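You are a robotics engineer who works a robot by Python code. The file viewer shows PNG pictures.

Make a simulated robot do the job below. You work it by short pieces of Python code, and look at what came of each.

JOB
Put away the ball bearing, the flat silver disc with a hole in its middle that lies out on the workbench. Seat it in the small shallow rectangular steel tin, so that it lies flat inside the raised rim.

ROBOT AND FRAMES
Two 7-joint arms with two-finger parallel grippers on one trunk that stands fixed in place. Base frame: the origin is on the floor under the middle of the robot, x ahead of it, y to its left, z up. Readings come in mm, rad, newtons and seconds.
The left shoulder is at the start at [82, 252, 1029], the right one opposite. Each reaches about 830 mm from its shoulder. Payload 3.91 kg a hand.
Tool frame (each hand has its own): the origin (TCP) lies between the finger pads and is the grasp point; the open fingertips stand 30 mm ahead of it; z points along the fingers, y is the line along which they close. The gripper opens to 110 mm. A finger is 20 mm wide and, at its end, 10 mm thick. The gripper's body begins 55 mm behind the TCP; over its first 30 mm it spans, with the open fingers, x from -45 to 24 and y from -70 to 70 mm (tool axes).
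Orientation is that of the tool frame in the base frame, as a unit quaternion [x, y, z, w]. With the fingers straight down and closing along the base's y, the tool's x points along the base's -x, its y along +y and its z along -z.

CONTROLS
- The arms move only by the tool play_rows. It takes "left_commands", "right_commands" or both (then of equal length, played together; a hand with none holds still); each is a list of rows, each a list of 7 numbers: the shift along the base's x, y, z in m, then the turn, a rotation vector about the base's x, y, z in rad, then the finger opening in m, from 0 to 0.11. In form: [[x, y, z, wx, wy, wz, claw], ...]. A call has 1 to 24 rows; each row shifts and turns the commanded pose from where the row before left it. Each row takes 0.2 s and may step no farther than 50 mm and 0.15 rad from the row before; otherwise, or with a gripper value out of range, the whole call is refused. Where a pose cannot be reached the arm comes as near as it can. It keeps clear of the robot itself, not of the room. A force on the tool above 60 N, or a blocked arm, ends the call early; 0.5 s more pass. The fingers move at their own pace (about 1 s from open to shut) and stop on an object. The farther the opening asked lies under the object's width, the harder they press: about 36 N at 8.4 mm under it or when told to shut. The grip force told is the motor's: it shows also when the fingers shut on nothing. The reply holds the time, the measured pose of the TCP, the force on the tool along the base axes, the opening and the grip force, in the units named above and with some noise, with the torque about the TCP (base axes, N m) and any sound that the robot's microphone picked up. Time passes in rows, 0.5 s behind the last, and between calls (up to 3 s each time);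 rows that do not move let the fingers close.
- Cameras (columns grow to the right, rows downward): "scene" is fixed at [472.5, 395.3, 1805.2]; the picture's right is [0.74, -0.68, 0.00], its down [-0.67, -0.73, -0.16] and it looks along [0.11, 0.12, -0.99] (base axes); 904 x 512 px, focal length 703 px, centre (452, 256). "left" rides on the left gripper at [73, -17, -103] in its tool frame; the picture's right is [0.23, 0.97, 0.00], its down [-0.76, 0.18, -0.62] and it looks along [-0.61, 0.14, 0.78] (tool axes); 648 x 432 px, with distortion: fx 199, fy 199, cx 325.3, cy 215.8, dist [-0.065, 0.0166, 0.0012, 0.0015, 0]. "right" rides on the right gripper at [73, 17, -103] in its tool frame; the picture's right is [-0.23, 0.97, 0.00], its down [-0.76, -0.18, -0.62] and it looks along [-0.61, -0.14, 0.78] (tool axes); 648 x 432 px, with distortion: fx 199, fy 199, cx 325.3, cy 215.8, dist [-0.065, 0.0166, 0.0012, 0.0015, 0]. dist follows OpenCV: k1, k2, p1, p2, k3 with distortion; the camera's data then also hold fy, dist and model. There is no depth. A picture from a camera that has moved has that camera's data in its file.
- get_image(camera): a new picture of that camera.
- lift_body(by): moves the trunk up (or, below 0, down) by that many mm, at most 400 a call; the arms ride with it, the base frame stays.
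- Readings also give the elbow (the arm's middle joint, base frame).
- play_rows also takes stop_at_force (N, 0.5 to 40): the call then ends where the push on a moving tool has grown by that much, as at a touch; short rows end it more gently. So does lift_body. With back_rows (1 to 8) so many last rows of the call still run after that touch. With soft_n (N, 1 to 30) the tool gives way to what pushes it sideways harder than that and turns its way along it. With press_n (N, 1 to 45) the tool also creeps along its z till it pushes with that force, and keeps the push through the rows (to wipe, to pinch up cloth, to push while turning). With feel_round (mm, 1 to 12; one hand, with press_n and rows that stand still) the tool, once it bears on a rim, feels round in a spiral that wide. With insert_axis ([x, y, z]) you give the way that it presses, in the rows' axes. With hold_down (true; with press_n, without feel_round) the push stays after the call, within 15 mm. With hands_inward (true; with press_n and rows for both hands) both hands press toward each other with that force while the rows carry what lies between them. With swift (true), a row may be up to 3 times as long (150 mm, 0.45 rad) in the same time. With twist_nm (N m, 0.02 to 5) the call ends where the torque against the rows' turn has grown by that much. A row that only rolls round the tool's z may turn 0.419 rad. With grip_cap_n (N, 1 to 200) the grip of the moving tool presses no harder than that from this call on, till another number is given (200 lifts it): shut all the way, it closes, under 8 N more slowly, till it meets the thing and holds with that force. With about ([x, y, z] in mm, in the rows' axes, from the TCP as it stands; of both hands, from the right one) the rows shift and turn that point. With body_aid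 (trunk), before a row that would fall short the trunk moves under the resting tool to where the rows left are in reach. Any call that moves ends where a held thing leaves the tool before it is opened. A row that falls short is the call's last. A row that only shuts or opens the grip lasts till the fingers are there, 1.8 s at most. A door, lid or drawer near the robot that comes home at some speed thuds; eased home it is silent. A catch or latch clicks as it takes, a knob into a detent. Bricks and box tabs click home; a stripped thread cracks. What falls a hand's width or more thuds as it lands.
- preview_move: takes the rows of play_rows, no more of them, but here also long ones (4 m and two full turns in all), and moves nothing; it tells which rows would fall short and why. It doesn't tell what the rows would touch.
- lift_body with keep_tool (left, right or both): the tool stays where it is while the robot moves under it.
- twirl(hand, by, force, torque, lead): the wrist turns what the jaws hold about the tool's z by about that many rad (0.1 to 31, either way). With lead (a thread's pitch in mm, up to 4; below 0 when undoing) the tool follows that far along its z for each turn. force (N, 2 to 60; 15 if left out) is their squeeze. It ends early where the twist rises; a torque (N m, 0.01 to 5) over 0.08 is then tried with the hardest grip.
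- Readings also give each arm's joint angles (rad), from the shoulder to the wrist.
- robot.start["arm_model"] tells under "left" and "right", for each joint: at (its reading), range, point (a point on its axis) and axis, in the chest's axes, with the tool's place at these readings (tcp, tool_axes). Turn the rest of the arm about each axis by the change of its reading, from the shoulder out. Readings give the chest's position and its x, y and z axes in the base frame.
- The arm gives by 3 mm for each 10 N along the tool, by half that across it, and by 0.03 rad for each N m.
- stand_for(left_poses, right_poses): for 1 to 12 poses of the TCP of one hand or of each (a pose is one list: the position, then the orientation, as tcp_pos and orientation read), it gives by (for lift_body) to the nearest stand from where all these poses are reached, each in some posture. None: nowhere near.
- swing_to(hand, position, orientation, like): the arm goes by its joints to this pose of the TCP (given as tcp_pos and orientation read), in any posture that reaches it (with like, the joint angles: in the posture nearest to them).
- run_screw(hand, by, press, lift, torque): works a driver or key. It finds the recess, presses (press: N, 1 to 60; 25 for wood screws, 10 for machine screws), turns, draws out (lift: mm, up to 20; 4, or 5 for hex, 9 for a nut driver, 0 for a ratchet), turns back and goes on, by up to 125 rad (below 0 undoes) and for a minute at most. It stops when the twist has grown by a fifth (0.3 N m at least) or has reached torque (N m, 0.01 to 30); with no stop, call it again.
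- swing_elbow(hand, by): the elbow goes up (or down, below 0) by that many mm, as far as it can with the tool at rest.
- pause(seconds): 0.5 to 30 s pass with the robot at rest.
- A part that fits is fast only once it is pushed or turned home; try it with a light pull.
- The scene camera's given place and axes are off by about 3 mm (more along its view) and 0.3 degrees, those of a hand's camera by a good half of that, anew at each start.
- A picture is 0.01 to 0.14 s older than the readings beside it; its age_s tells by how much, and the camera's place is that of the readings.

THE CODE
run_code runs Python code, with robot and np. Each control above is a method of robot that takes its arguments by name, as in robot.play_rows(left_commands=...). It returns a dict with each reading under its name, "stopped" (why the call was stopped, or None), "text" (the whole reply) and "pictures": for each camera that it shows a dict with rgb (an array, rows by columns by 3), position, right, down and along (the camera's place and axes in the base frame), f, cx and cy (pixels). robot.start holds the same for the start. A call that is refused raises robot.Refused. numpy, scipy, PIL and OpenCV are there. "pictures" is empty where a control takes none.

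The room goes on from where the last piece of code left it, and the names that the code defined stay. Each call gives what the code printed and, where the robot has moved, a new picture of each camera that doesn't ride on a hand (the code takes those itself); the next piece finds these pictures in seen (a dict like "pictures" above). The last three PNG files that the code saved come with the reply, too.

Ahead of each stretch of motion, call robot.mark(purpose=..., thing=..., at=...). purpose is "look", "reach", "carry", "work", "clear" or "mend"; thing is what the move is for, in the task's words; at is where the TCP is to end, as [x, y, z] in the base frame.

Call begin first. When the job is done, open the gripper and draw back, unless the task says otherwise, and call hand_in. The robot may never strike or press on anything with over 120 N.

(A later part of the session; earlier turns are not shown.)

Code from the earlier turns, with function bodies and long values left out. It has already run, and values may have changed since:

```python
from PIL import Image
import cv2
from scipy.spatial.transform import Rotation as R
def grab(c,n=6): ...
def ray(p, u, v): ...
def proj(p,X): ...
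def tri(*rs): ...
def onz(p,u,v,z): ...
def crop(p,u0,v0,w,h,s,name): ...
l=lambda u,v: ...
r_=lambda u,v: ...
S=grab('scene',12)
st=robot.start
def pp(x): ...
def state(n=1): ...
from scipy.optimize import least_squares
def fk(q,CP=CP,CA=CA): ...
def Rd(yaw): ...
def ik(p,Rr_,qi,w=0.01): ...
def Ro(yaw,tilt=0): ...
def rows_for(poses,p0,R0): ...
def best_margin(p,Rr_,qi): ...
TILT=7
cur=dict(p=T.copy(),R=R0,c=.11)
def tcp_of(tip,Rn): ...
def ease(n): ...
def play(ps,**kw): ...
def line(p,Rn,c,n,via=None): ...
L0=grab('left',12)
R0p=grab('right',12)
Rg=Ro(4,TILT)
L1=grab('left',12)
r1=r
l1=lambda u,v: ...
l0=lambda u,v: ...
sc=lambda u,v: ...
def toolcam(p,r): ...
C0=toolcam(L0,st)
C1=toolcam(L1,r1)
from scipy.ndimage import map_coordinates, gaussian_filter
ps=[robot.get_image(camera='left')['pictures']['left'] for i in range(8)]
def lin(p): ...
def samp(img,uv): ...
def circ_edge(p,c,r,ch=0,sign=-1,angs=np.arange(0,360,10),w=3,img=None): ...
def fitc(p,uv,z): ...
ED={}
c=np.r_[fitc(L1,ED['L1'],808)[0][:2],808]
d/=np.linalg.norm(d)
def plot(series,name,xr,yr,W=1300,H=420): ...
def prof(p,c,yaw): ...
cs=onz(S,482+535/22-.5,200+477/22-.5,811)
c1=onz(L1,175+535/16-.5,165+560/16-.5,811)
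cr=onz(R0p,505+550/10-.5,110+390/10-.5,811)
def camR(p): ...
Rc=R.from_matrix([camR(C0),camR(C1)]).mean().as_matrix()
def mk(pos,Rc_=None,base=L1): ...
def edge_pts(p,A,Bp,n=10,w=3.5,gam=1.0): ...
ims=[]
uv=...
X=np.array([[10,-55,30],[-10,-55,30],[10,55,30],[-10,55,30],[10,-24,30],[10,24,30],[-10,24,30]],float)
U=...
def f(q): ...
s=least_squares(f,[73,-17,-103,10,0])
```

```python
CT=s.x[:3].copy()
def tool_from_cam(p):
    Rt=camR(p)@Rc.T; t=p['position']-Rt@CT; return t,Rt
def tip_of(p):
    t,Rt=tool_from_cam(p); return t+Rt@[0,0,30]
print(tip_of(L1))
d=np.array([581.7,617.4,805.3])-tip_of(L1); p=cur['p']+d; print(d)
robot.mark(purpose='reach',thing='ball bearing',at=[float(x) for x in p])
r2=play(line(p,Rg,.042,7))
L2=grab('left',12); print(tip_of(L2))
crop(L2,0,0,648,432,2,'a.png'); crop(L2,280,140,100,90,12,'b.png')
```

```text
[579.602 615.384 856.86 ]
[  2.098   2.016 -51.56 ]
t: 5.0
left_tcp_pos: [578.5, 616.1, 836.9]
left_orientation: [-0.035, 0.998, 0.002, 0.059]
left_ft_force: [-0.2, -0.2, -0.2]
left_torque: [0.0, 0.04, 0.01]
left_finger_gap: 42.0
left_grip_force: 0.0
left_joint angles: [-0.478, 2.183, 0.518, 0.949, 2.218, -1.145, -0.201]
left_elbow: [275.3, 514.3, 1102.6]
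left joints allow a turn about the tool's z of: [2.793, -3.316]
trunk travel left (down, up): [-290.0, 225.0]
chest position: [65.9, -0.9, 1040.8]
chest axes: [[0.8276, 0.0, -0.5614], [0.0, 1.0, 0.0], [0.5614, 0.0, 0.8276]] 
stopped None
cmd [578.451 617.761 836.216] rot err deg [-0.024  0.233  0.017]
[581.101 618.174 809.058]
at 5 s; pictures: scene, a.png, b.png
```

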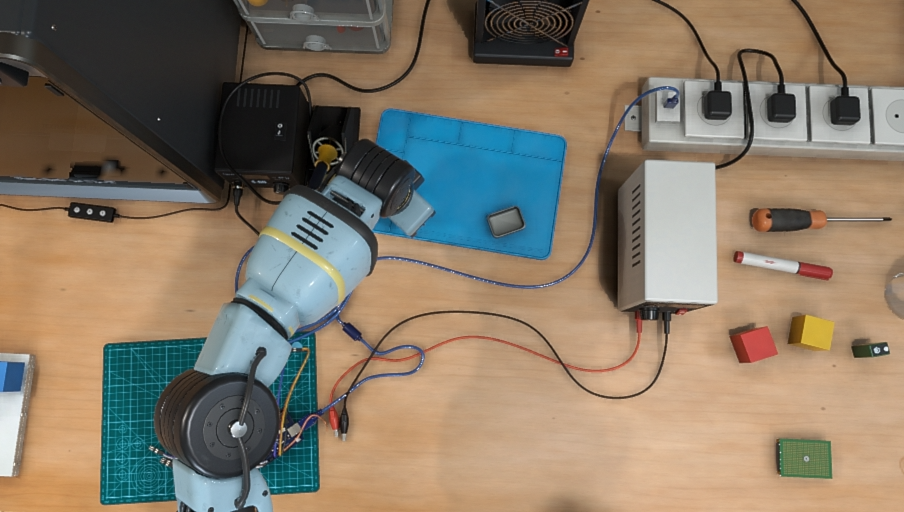

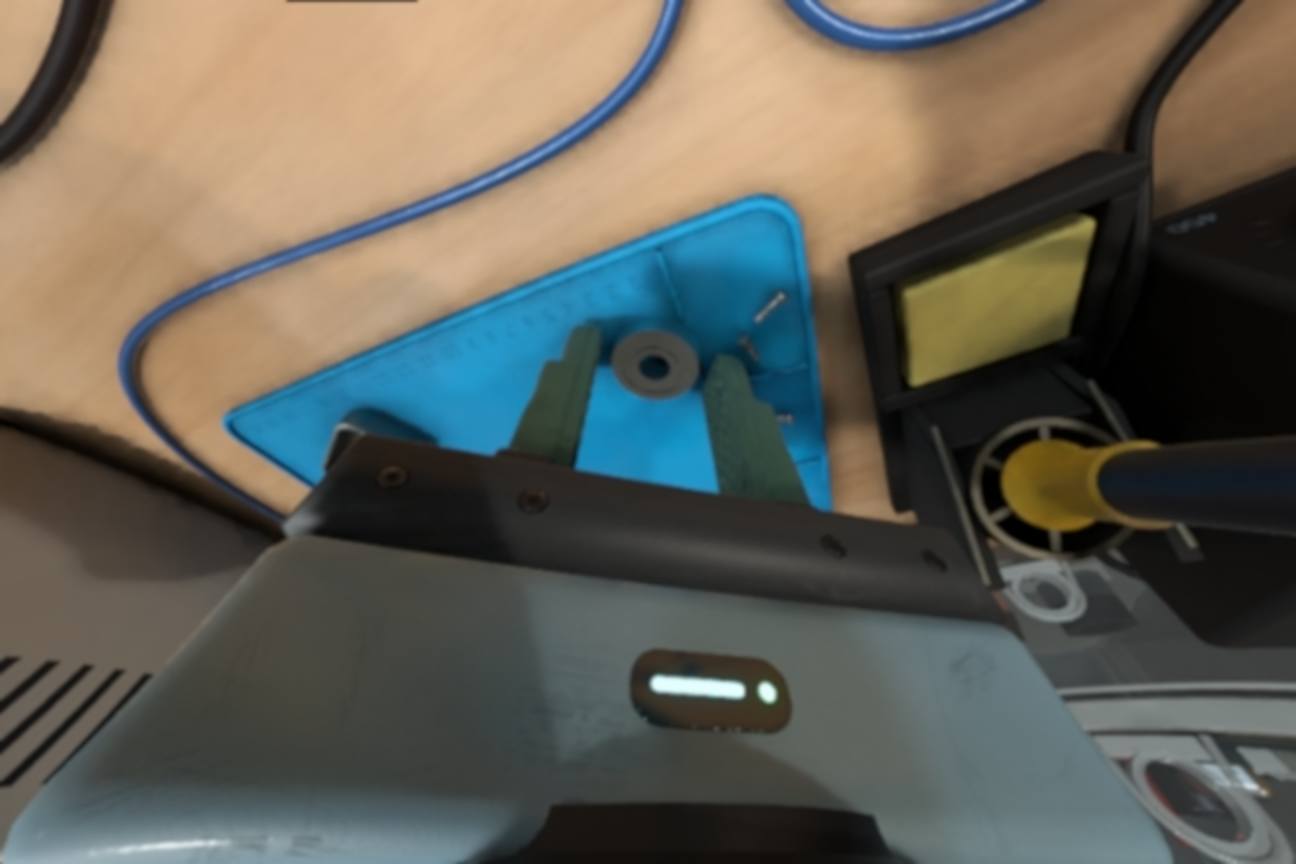

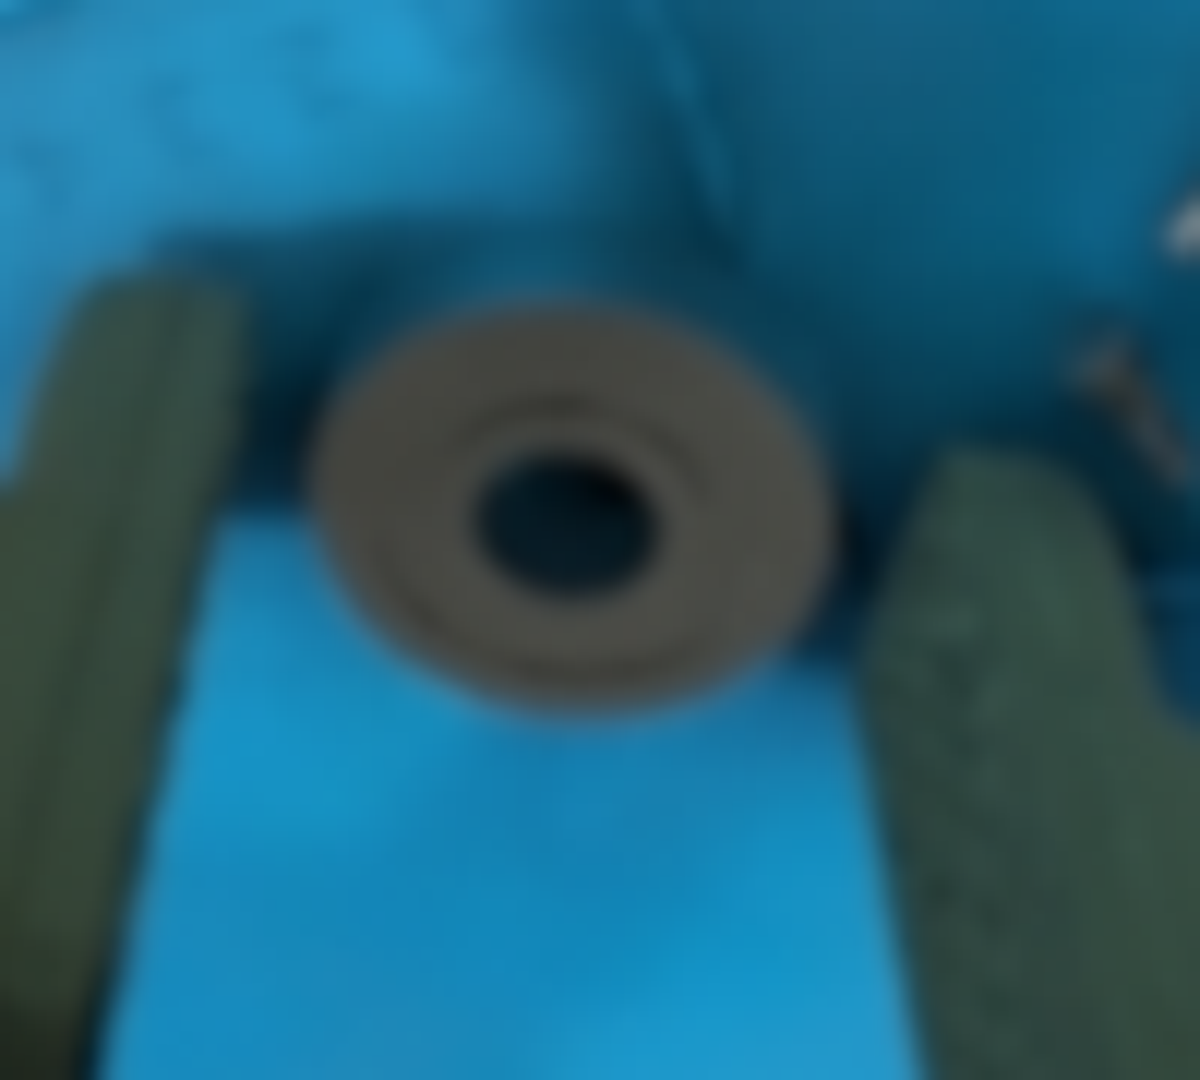

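```python
L2b=grab('left',12); print(tip_of(L2b),L2b['position'],L2['position'],L2b['age_s'])
for r in (st,r1,r2):
    x,m,_=fk(np.array(r['left_joint angles'])); print(x,r['left_tcp_pos'],np.degrees((R.from_matrix(m)*R.from_quat(r['left_orientation']).inv()).as_rotvec()))
print(np.abs(L2b['rgb'].astype(float)-L2['rgb']).mean())
def cam_at(p,t,Rt):
    Rt=Rt.as_matrix() if hasattr(Rt,'as_matrix') else Rt
    return mk(np.array(t)+Rt@CT,Rt@Rc,base=p)
A1=cam_at(L1,[576.353,615.745,887.776],Rg); A2=cam_at(L2b,cur['p'],Rg); A2a=cam_at(L2,cur['p'],Rg)
for n,p,uv0 in [('A1',A1,(329.5,154)),('A2',A2,(327,183)),('A2a',A2a,(327,183))]:
    c=onz(p,*uv0,809); e=circ_edge(p,c,16); h=circ_edge(p,c,5.8,sign=1)
    e2=circ_edge(p,c,16,img=p['rgb'][...,0].astype(float)); h2=circ_edge(p,c,5.8,sign=1,img=p['rgb'][...,0].astype(float))
    for z in (804,806,808,810,812): print(n,z,fitc(p,e,z)[0],fitc(p,h,z)[0],fitc(p,e2,z)[0],fitc(p,h2,z)[0])
```

```text
[581.101 618.174 809.058] [496.2 594.5 933. ] [496.2 594.5 933. ] 0.046
[ 373.144  444.867 1113.324] [372.9, 446.2, 1112.5] [ 0.023 -0.03  -0.022]
[575.872 613.811 887.303] [575.9, 616.1, 887.7] [-0.081  0.031  0.082]
[577.487 616.825 837.951] [578.5, 616.1, 836.9] [-0.015 -0.034 -0.065]
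0.5885726261240665
A1 804 [585.642 619.038  16.574] [585.524 619.042   6.184] [585.697 619.121  17.194] [585.564 619.045   5.525]
A1 806 [584.617 618.737  16.388] [584.5   618.741   6.115] [584.671 618.82   17.001] [584.54  618.744   5.463]
A1 808 [583.592 618.436  16.201] [583.476 618.44    6.045] [583.646 618.518  16.808] [583.516 618.443   5.4  ]
A1 810 [582.567 618.136  16.015] [582.453 618.139   5.975] [582.62  618.217  16.614] [582.491 618.142   5.338]
A1 812 [581.542 617.835  15.828] [581.429 617.838   5.905] [581.595 617.915  16.421] [581.467 617.841   5.276]
A2 804 [585.602 619.152  16.673] [585.519 618.965   6.235] [585.652 619.156  17.241] [585.528 618.967   5.67 ]
A2 806 [584.192 618.758  16.408] [584.109 618.574   6.136] [584.241 618.761  16.968] [584.118 618.576   5.58 ]
A2 808 [582.781 618.364  16.144] [582.7   618.183   6.037] [582.83  618.367  16.695] [582.709 618.185   5.49 ]
A2 810 [581.37  617.97   15.879] [581.291 617.792   5.938] [581.418 617.973  16.422] [581.3   617.794   5.4  ]
A2 812 [579.96  617.575  15.615] [579.882 617.401   5.839] [580.007 617.578  16.149] [579.89  617.403   5.31 ]
A2a 804 [585.602 619.15   16.682] [585.513 618.973   6.24 ] [585.626 619.164  17.239] [585.53  618.959   5.672]
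A2a 806 [584.192 618.755  16.418] [584.103 618.582   6.141] [584.215 618.769  16.966] [584.12  618.568   5.582]
A2a 808 [582.782 618.361  16.153] [582.694 618.191   6.042] [582.804 618.375  16.693] [582.711 618.177   5.493]
A2a 810 [581.371 617.967  15.889] [581.285 617.8     5.943] [581.394 617.98   16.42 ] [581.302 617.786   5.403]
A2a 812 [579.961 617.573  15.624] [579.876 617.409   5.844] [579.983 617.585  16.146] [579.892 617.395   5.313]
at 5 s; pictures: none, as the robot has not moved
```

```python
p=cur['p']+[0,0,-1.8]
robot.mark(purpose='reach',thing='ball bearing',at=[float(x) for x in p])
r3=play([(p,Rg,.038),(p,Rg,.02)],grip_cap_n=18)
L3=grab('left',12)
def bearing_in_hand(Lx,Rt,uv0=(327,185),angs=np.r_[-50:51:10,130:231:10]):
    A=cam_at(Lx,-Rt.apply([0,0,30]),Rt)   # origin at the fingertips' middle, base axes
    yaw=np.degrees(np.arctan2(*(-Rt.apply([1,0,0]))[1::-1]))
    c=onz(A,*uv0,4)
    for i in range(2):
        h=circ_edge(A,c,6,sign=1); c=np.r_[fitc(A,h,4)[0][:2],4]
    e=circ_edge(A,c,16,angs=angs+yaw)
    for z in (2,4,6): print(z,fitc(A,e,z),fitc(A,h,z))
    print('hole px',proj(A,c))
    return A,e,h
A3,e3,h3=bearing_in_hand(L3,Rg)
crop(L3,280,140,100,90,12,'b.png')
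```

```text
t: 6.1
left_tcp_pos: [578.7, 618.1, 835.9]
left_orientation: [-0.034, 0.998, 0.005, 0.06]
left_ft_force: [0.0, 0.4, 1.9]
left_torque: [0.05, 0.0, 0.04]
left_finger_gap: 29.4
left_grip_force: 16.6
left_joint angles: [-0.483, 2.185, 0.518, 0.948, 2.215, -1.138, -0.199]
left_elbow: [272.0, 515.3, 1100.7]
left joints allow a turn about the tool's z of: [2.793, -3.316]
trunk travel left (down, up): [-290.0, 225.0]
chest position: [65.8, -1.0, 1040.8]
chest axes: [[0.8276, 0.0, -0.5613], [0.0, 1.0, 0.0001], [0.5613, -0.0001, 0.8276]] 
stopped None
cmd [578.451 617.761 834.416] rot err deg [ 0.33   0.131 -0.077]
2 (array([ 1.405,  0.734, 15.843]), np.float64(0.2838857284144828)) (array([1.371, 0.457, 6.04 ]), np.float64(0.16536428334663683))
4 (array([-0.023,  0.331, 15.583]), np.float64(0.27913200006706607)) (array([-0.055,  0.06 ,  5.941]), np.float64(0.16263931142926769))
6 (array([-1.451, -0.072, 15.322]), np.float64(0.274380954879119)) (array([-1.482, -0.337,  5.842]), np.float64(0.15991467460887143))
hole px [[326.787 184.732]]
at 6 s; pictures: scene, b.png
```

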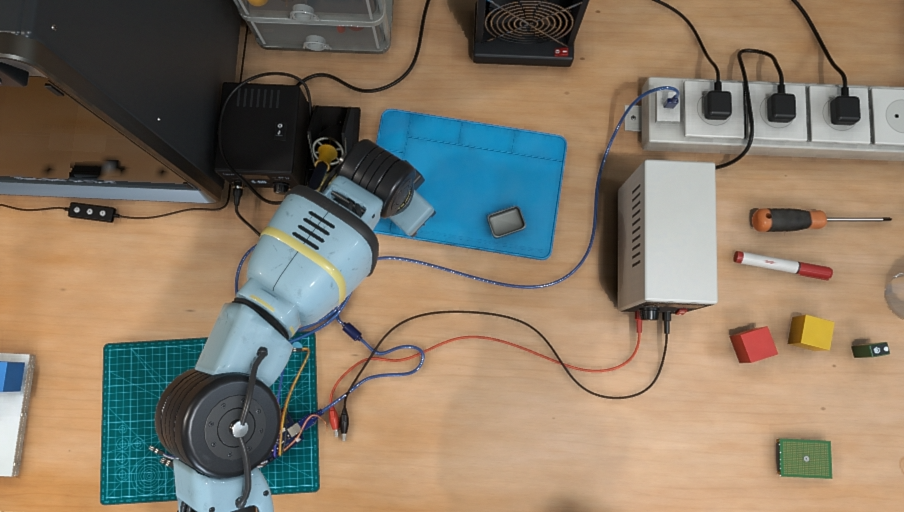

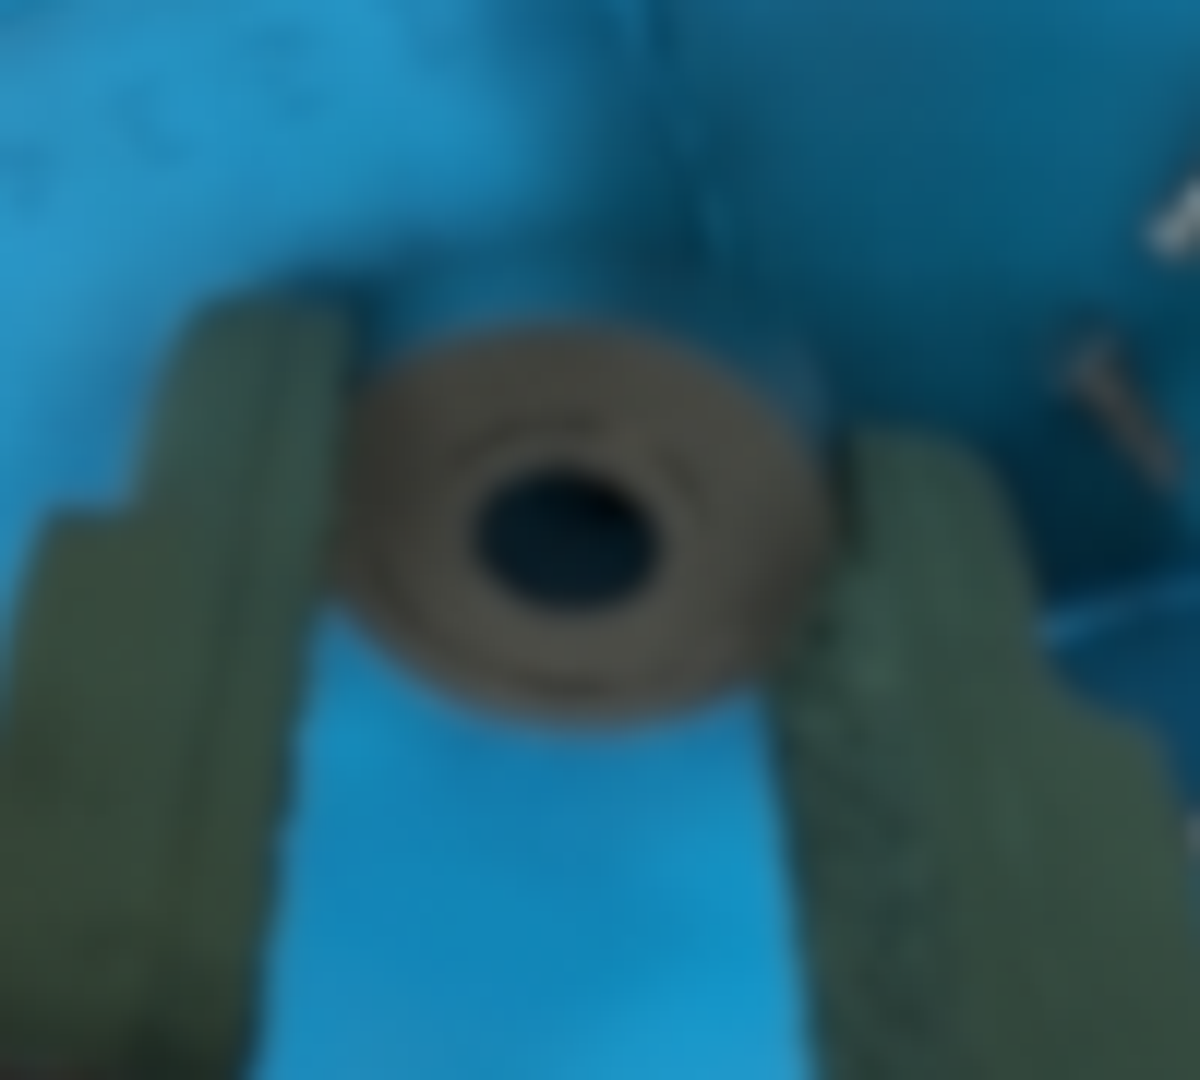

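```python
Rp=Ro(-23.5,TILT); p=tcp_of((677.5,500.6,831),Rp)
p0=cur['p'].copy(); c1_=p0+[0,0,50]; c2_=p+[-12,14,24]
ps=[]
for s_ in ease(14):
    x=(1-s_)**3*p0+3*s_*(1-s_)**2*c1_+3*s_*s_*(1-s_)*c2_+s_**3*p
    fr=np.linalg.norm((x-p0)[:2])/np.linalg.norm((p-p0)[:2])
    ps.append((x,Ro(4-27.5*fr,TILT),.02))
pv=robot.preview_move(left_commands=rows_for(ps,cur['p'],cur['R']))['text']; print(pv)
if 'every row' in pv:
    robot.mark(purpose='carry',thing='ball bearing',at=[float(x) for x in p])
    r4=play(ps)
    L4=grab('left',12); print(tip_of(L4))
    crop(L4,0,0,648,432,2,'a.png'); crop(L4,280,125,100,90,12,'b.png')
```

```text
every row is in reach
t: 9.4
left_tcp_pos: [673.8, 501.2, 861.2]
left_orientation: [0.204, 0.977, -0.012, 0.061]
left_ft_force: [-0.1, 1.0, -0.9]
left_torque: [0.0, -0.02, 0.04]
left_finger_gap: 29.4
left_grip_force: 15.7
left_joint angles: [-0.688, 2.496, 0.73, 0.641, 2.316, -1.288, -0.593]
left_elbow: [354.0, 435.1, 1087.9]
left joints allow a turn about the tool's z of: [2.443, -3.665]
trunk travel left (down, up): [-290.0, 225.0]
chest position: [65.8, -0.8, 1040.8]
chest axes: [[0.8276, 0.0, -0.5613], [0.0, 1.0, -0.0001], [0.5613, 0.0, 0.8276]] 
stopped None
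cmd [674.147 502.058 860.776] rot err deg [ 0.024 -0.15  -0.083]
[677.176 501.008 830.887]
at 9 s; pictures: scene, a.png, b.png
```

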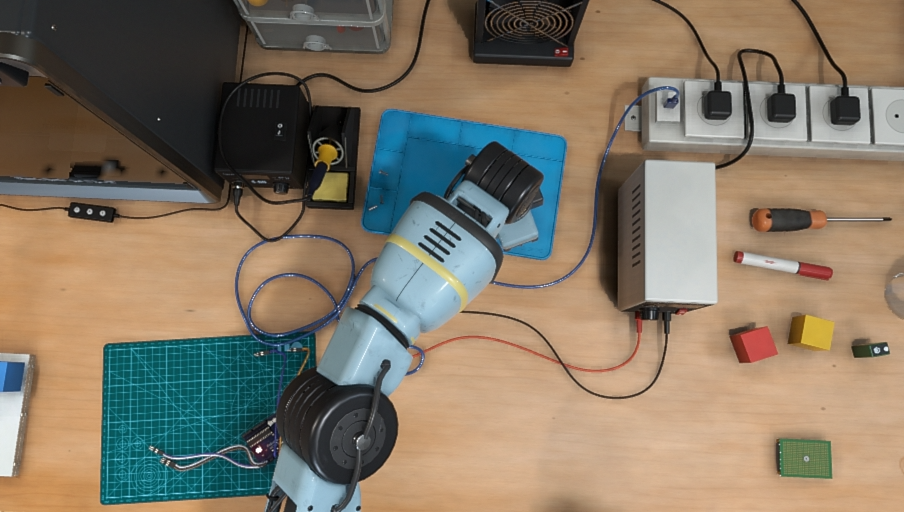

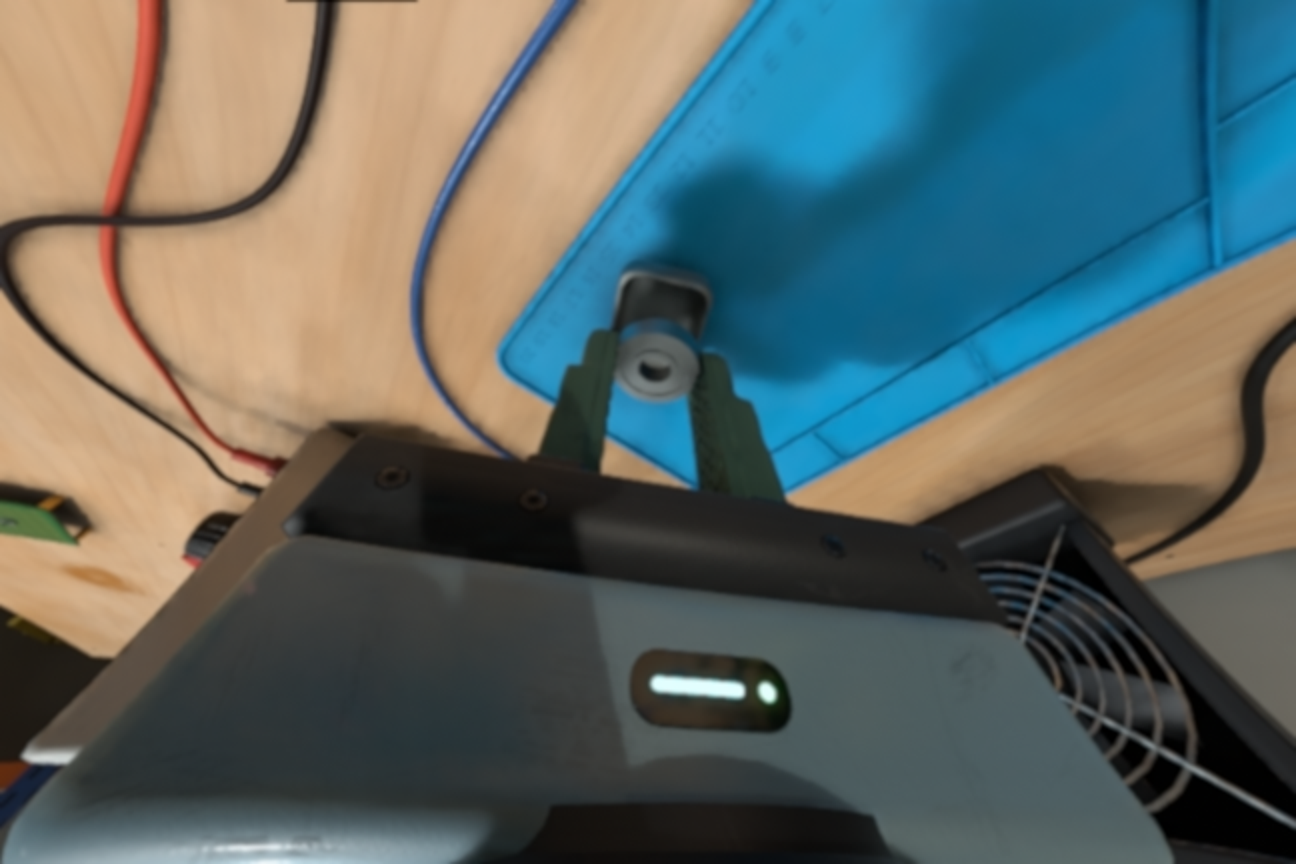

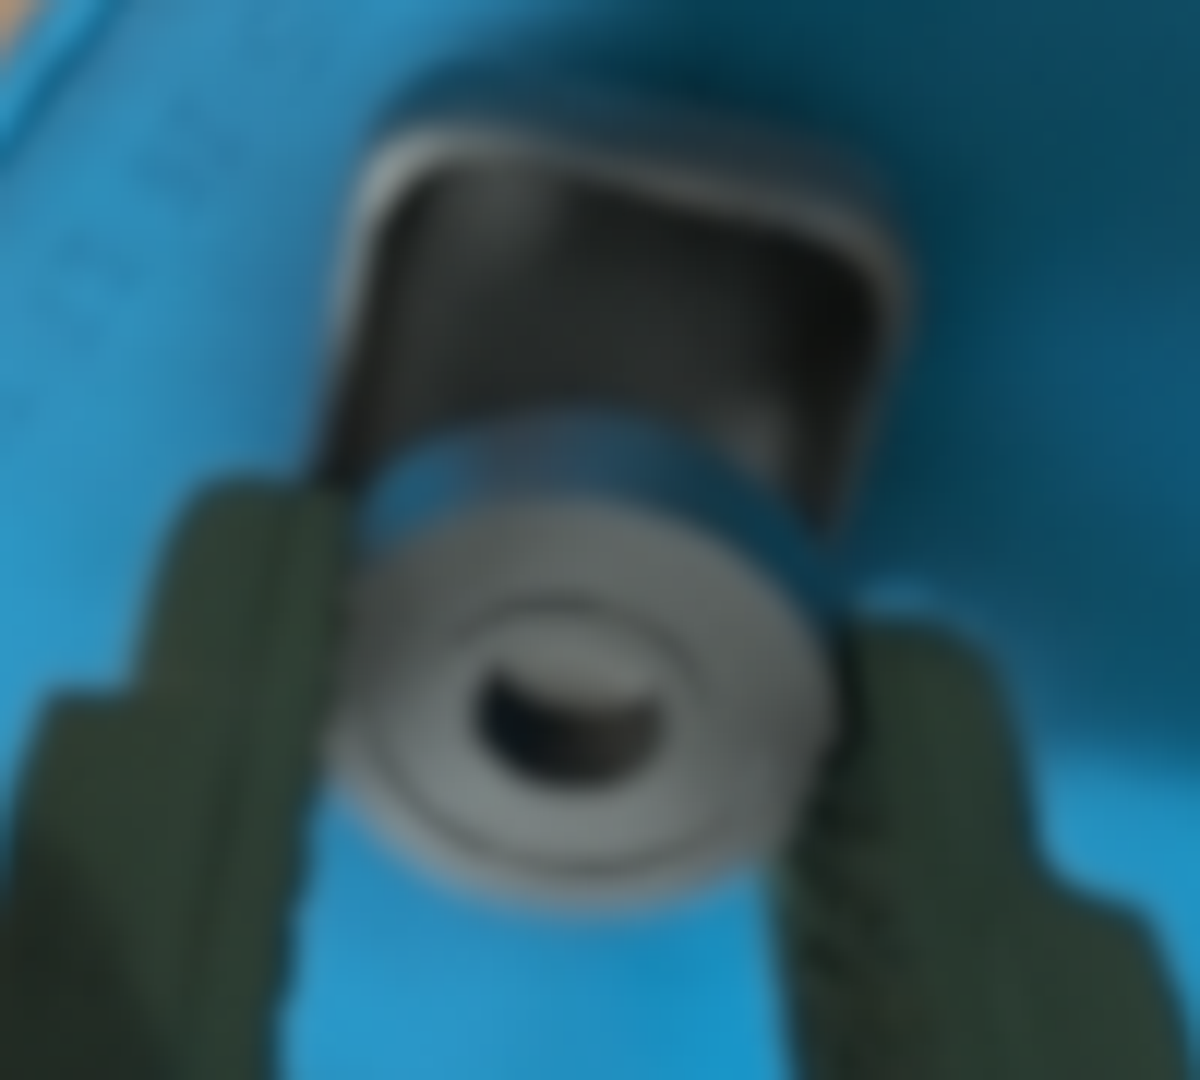

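```python
ul=np.array([np.cos(np.radians(-23.5)),np.sin(np.radians(-23.5)),0]); us=np.array([-ul[1],ul[0],0])
def rect(p,c,rad=32,sc=10,grid=True):
    k=(np.arange(2*rad*sc)+.5)/sc-rad; bb,aa=np.meshgrid(k,k)
    X=np.array(c)+aa.reshape(-1,1)*ul+bb.reshape(-1,1)*us; uv=proj(p,X).astype(np.float32).reshape(len(k),len(k),2)
    im=cv2.remap(p['rgb'],uv[...,0],uv[...,1],cv2.INTER_CUBIC); return im
def ov(im,kind,rad=32,sc=10):
    im=im.copy(); o=rad*sc
    if kind=='tin': cv2.rectangle(im,(int(o-17.15*sc),int(o-24.05*sc)),(int(o+17.15*sc),int(o+24.05*sc)),(255,0,0),1)
    else:
        for rr in (6,16): cv2.circle(im,(o,o),rr*sc,(255,0,0),1)
    return im
A4=cam_at(L4,cur['p'],Rp); tip4=np.array([677.5,500.6,831])
ct=np.array([677.5,500.6,813])
Image.fromarray(np.vstack([np.hstack([ov(rect(A4,ct),'tin'),ov(rect(A1,ct),'tin')]),np.hstack([ov(rect(A4,tip4+[0,0,4]),'b'),ov(rect(A4,tip4-[0,0,6]),'b')])])).save('a.png')
ser=[]
b=np.arange(-25,25,.1); a=np.arange(-32,-10,.1)
for a0 in (-16,-11,-6):
    ys=[np.mean([samp(A4['rgb'][...,k].astype(float),proj(A4,ct+(a0+da)*ul+np.outer(b,us))) for da in (-1,0,1)],0) for k in range(3)]; ser.append((b,ys))
    y=ys[0]; m1=(b<-14)&(b>-20); m2=(b>15.5)&(b<21); print(a0,b[m1][y[m1].argmax()],b[m2][y[m2].argmax()])
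for b0 in (-10,-5,0,5,10):
    y=samp(A4['rgb'][...,0].astype(float),proj(A4,ct+b0*us+np.outer(a,ul))); print('near',b0,a[y.argmax()])
plot(ser,'b.png',(-25,25),(0,180),H=300)
A4h,e4,h4=bearing_in_hand(L4,Rp)
```

```text
-16 -18.199999999999903 16.50000000000059
-11 -18.099999999999902 16.40000000000059
-6 -18.59999999999991 16.900000000000595
near -10 -25.099999999999902
near -5 -25.499999999999908
near 0 -25.399999999999906
near 5 -25.59999999999991
near 10 -25.399999999999906
2 (array([ 1.423, -0.017, 15.752]), np.float64(0.2851977595807208)) (array([ 2.574, -0.494,  5.082]), np.float64(0.9855290700637631))
4 (array([-0.026,  0.285, 15.494]), np.float64(0.2805052758268099)) (array([ 1.107, -0.184,  4.999]), np.float64(0.9692315030825026))
6 (array([-1.475,  0.588, 15.235]), np.float64(0.27581303572650495)) (array([-0.361,  0.126,  4.916]), np.float64(0.9529359879459612))
hole px [[326.705 185.99 ]]
at 9 s; pictures: a.png, b.png
```

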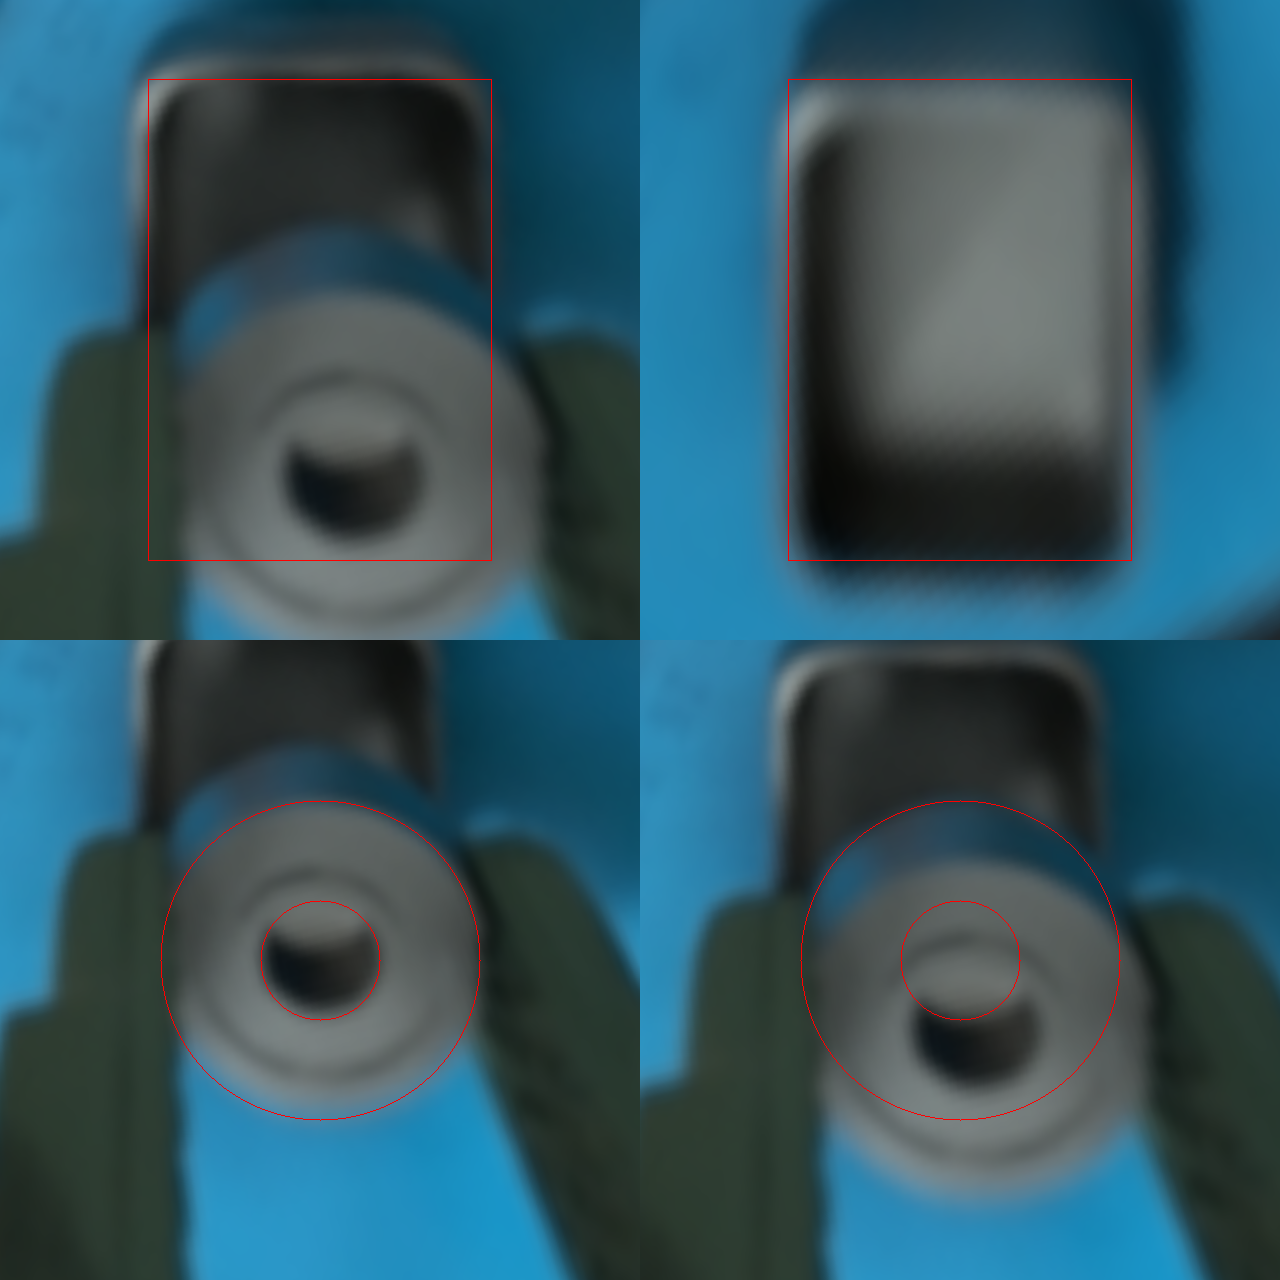

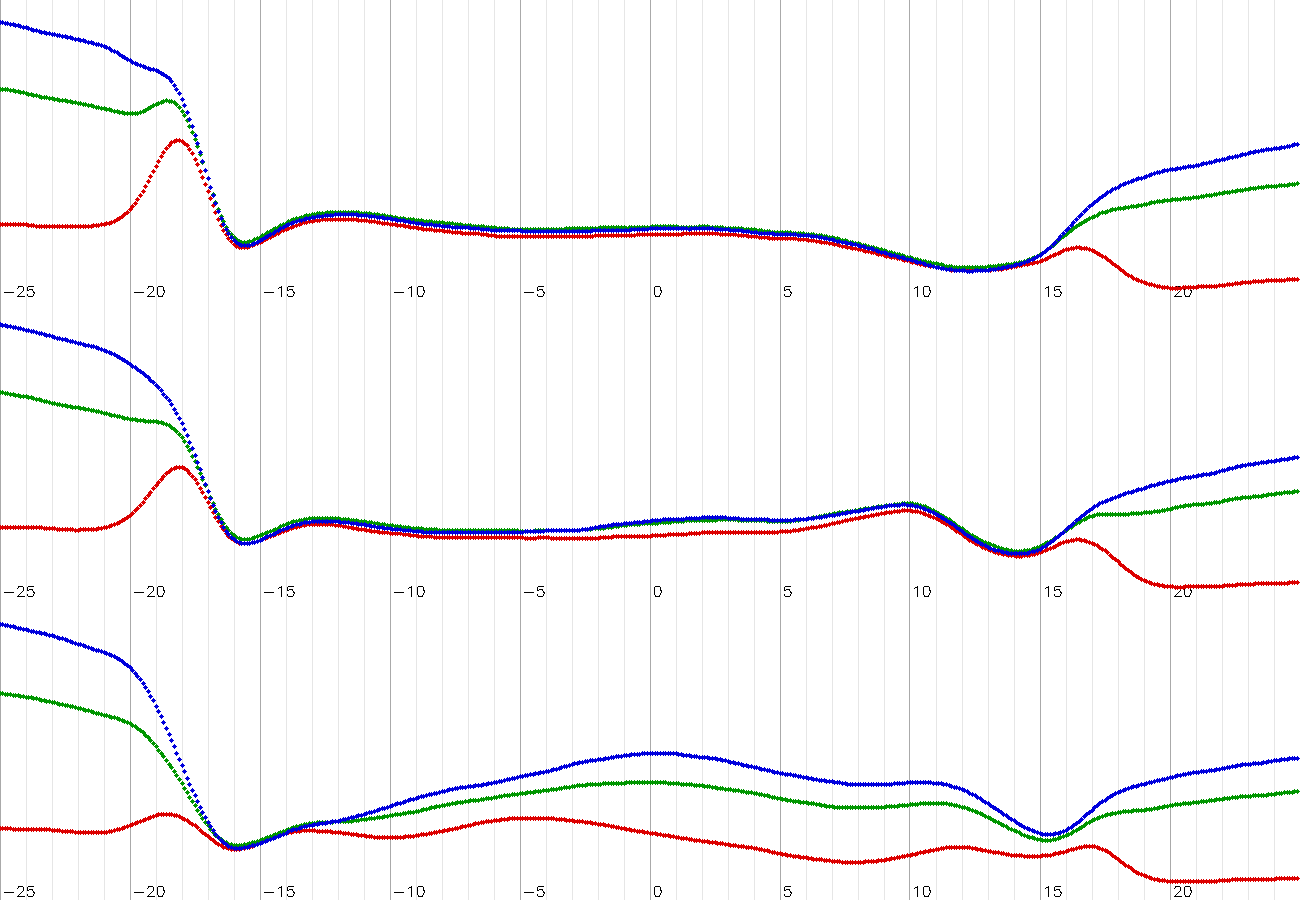

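```python
tip5=tip4-1.3*us-1.8*ul+[0,0,-8]; p=tcp_of(tip5,Rp)
robot.mark(purpose='carry',thing='ball bearing',at=[float(x) for x in p])
r5=play(line(p,Rp,.02,3))
L5=grab('left',12)
def rimcheck(Lx,tip,z,a0s=(-17,-15,-13)):
    A=cam_at(Lx,tcp_of(tip,Rp),Rp); ct=np.r_[tip[:2],z]
    b=np.arange(-25,25,.05); a=np.arange(-32,-18,.05)
    for a0 in a0s:
        y=np.mean([samp(A['rgb'][...,0].astype(float),proj(A,ct+(a0+da)*ul+np.outer(b,us))) for da in (-1,0,1)],0)
        m1=(b<-15)&(b>-20); m2=(b>15)&(b<20); l_,r__=b[m1][y[m1].argmax()],b[m2][y[m2].argmax()]; print(a0,'mid %.2f width %.2f'%((l_+r__)/2,r__-l_))
    print('near',[round(a[samp(A['rgb'][...,0].astype(float),proj(A,ct+b0*us+np.outer(a,ul))).argmax()],2) for b0 in (-8,0,8)])
    Image.fromarray(np.hstack([ov(rect(A,ct),'tin'),ov(rect(A,tip+[0,0,4]),'b')])).save('a.png')
    crop(Lx,280,125,100,90,12,'b.png'); return A
A5=rimcheck(L5,tip5,815)
```

```text
t: 10.2
left_tcp_pos: [671.6, 500.0, 852.7]
left_orientation: [0.204, 0.977, -0.011, 0.06]
left_ft_force: [-0.7, 0.5, 0.1]
left_torque: [0.01, -0.01, 0.03]
left_finger_gap: 29.4
left_grip_force: 15.8
left_joint angles: [-0.686, 2.482, 0.726, 0.682, 2.307, -1.26, -0.578]
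left_elbow: [356.2, 439.6, 1086.7]
left joints allow a turn about the tool's z of: [2.443, -3.665]
trunk travel left (down, up): [-290.0, 225.0]
chest position: [65.9, -0.9, 1040.8]
chest axes: [[0.8275, 0.0, -0.5614], [0.0, 1.0, 0.0], [0.5614, 0.0, 0.8275]] 
stopped None
cmd [671.978 501.583 852.776] rot err deg [ 0.16  -0.062 -0.078]
-17 mid 1.88 width 34.35
-15 mid 1.83 width 34.55
-13 mid 1.83 width 34.55
near [np.float64(-24.25), np.float64(-24.45), np.float64(-24.25)]
at 10 s; pictures: scene, a.png, b.png
```

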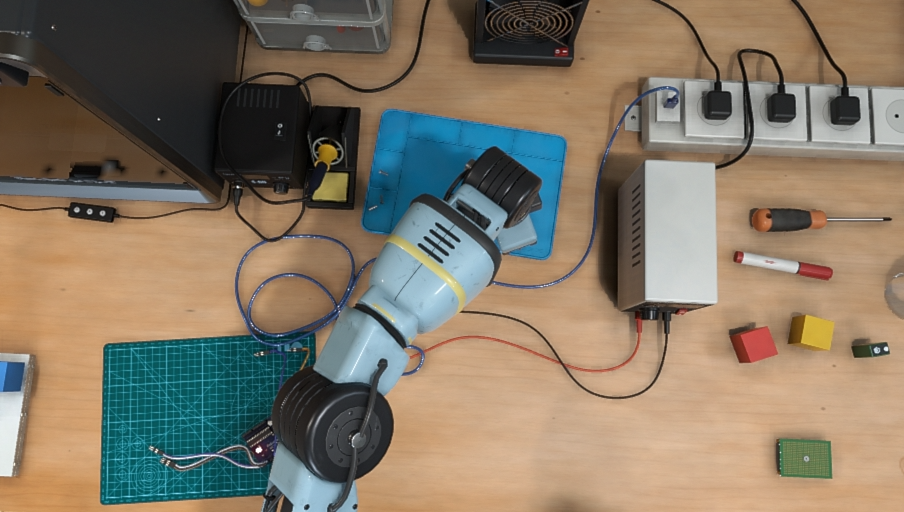

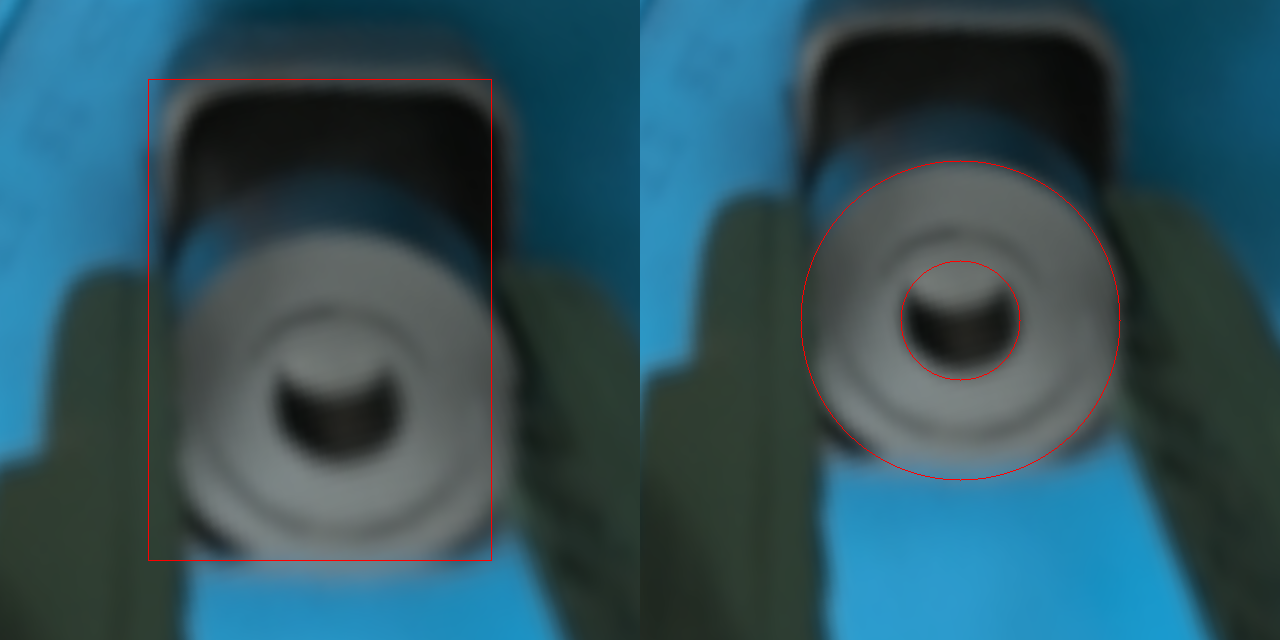

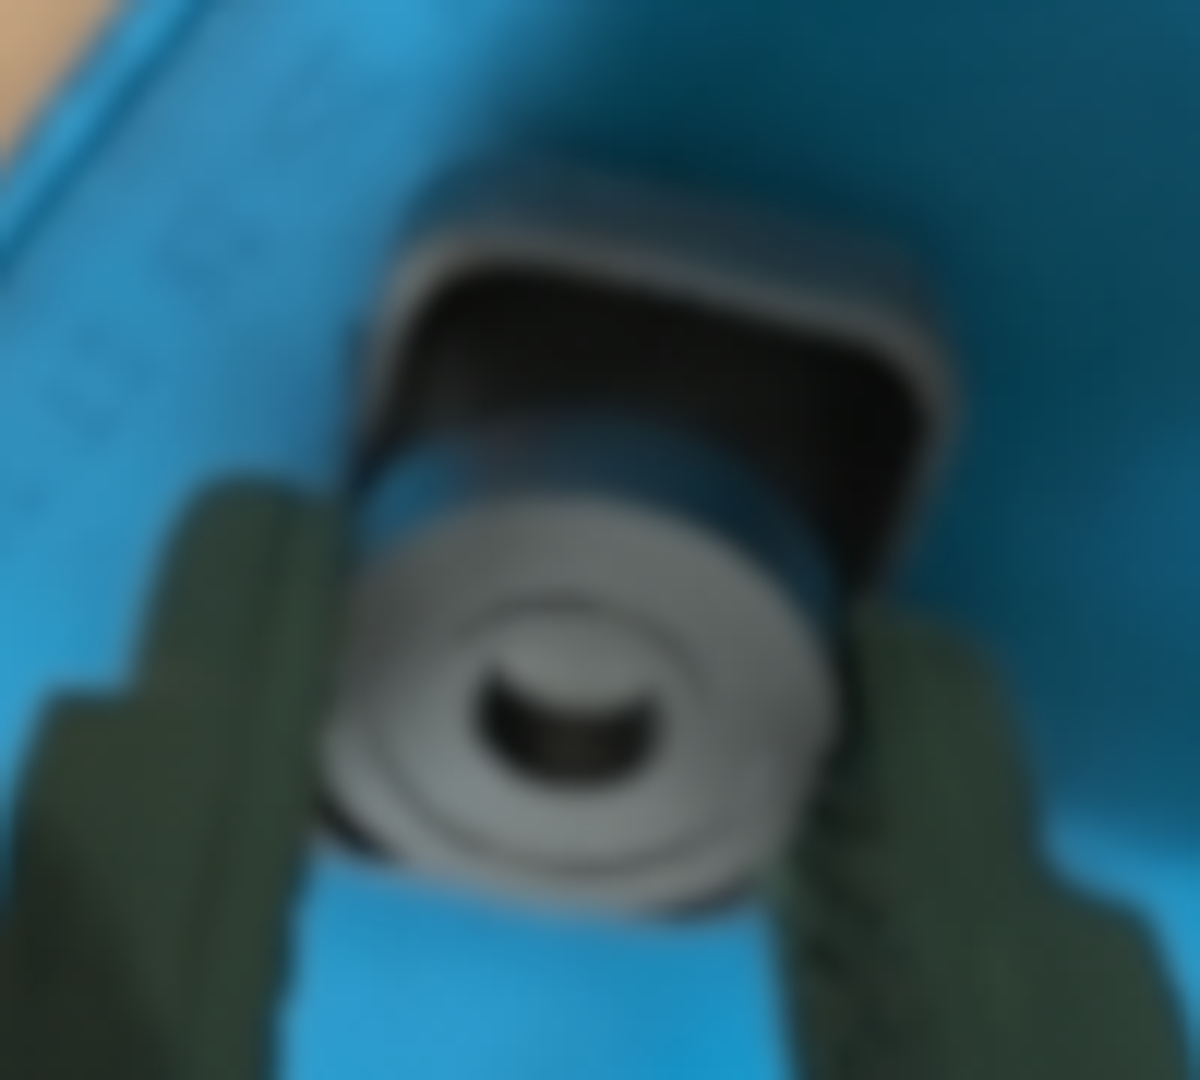

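```python
L5b=grab('left',12); print(tip_of(L5),tip_of(L5b),tip5)
A5=rimcheck(L5b,tip5,815)
for r,c in ((r4,tcp_of(tip4,Rp)),(r5,tcp_of(tip5,Rp))):
    x,m,_=fk(np.array(r['left_joint angles'])); print([(x-c)@ul,(x-c)@us,(x-c)[2]],[(r['left_tcp_pos']-c)@ul,(r['left_tcp_pos']-c)@us])
q=np.array(r5['left_joint angles']); J=[]
for i in range(7):
    dq=np.zeros(7); dq[i]=1e-3; a_=fk(q+dq); b_=fk(q); d=a_[0]+a_[1]@[0,0,36]-b_[0]-b_[1]@[0,0,36]; J.append([d@ul,d@us,d[2]])
print(np.array(J).T); print(q-r4['left_joint angles'])
# bearing's centre across the tin
for Lx in (L3,L4,L5b):
    A=cam_at(Lx,tcp_of((0,0,0),Rp),Rp)
    e=circ_edge(A,[0,0,4],15.6,angs=np.r_[-50:51:5,125:236:5]-23.5,w=2.5)
    X=np.array([onz(A,u,v,4) for u,v in e]); a_,b_=X@ul,X@us
    s=least_squares(lambda k:np.hypot((a_-k[0])/k[2],(b_-k[1])/k[3])*16-16,[0,0,16,16],loss='soft_l1',f_scale=.2); print(s.x,s.fun.std())
```

```text
[674.905 499.399 823.268] [674.905 499.399 823.268] [675.331 500.126 823.   ]
-17 mid 1.85 width 34.30
-15 mid 1.83 width 34.55
-13 mid 1.85 width 34.60
near [np.float64(-24.25), np.float64(-24.45), np.float64(-24.25)]
[np.float64(0.3873022290860715), np.float64(-1.469266157434751), np.float64(0.8864045423758853)] [np.float64(0.023708585574270358), np.float64(-0.9251355103924026)]
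[np.float64(0.6640467438684428), np.float64(-2.462883632337732), np.float64(0.4581814422510888)] [np.float64(0.28467530463733937), np.float64(-1.6028555512900442)]
[[ 0.194  0.419  0.287  0.021  0.116  0.188  0.   ]
 [ 0.084 -0.372 -0.196 -0.335 -0.18   0.123 -0.   ]
 [ 0.594  0.07   0.177 -0.205  0.014  0.024  0.   ]]
[ 0.002 -0.014 -0.004  0.041 -0.009  0.028  0.015]
[ 0.019  0.157 15.448 16.193] 0.25782119676935755
[-0.111  0.175 15.362 16.046] 0.25608044932549845
[-0.098  0.049 15.4   16.081] 0.2586252274181714
at 10 s; pictures: a.png, b.png
```

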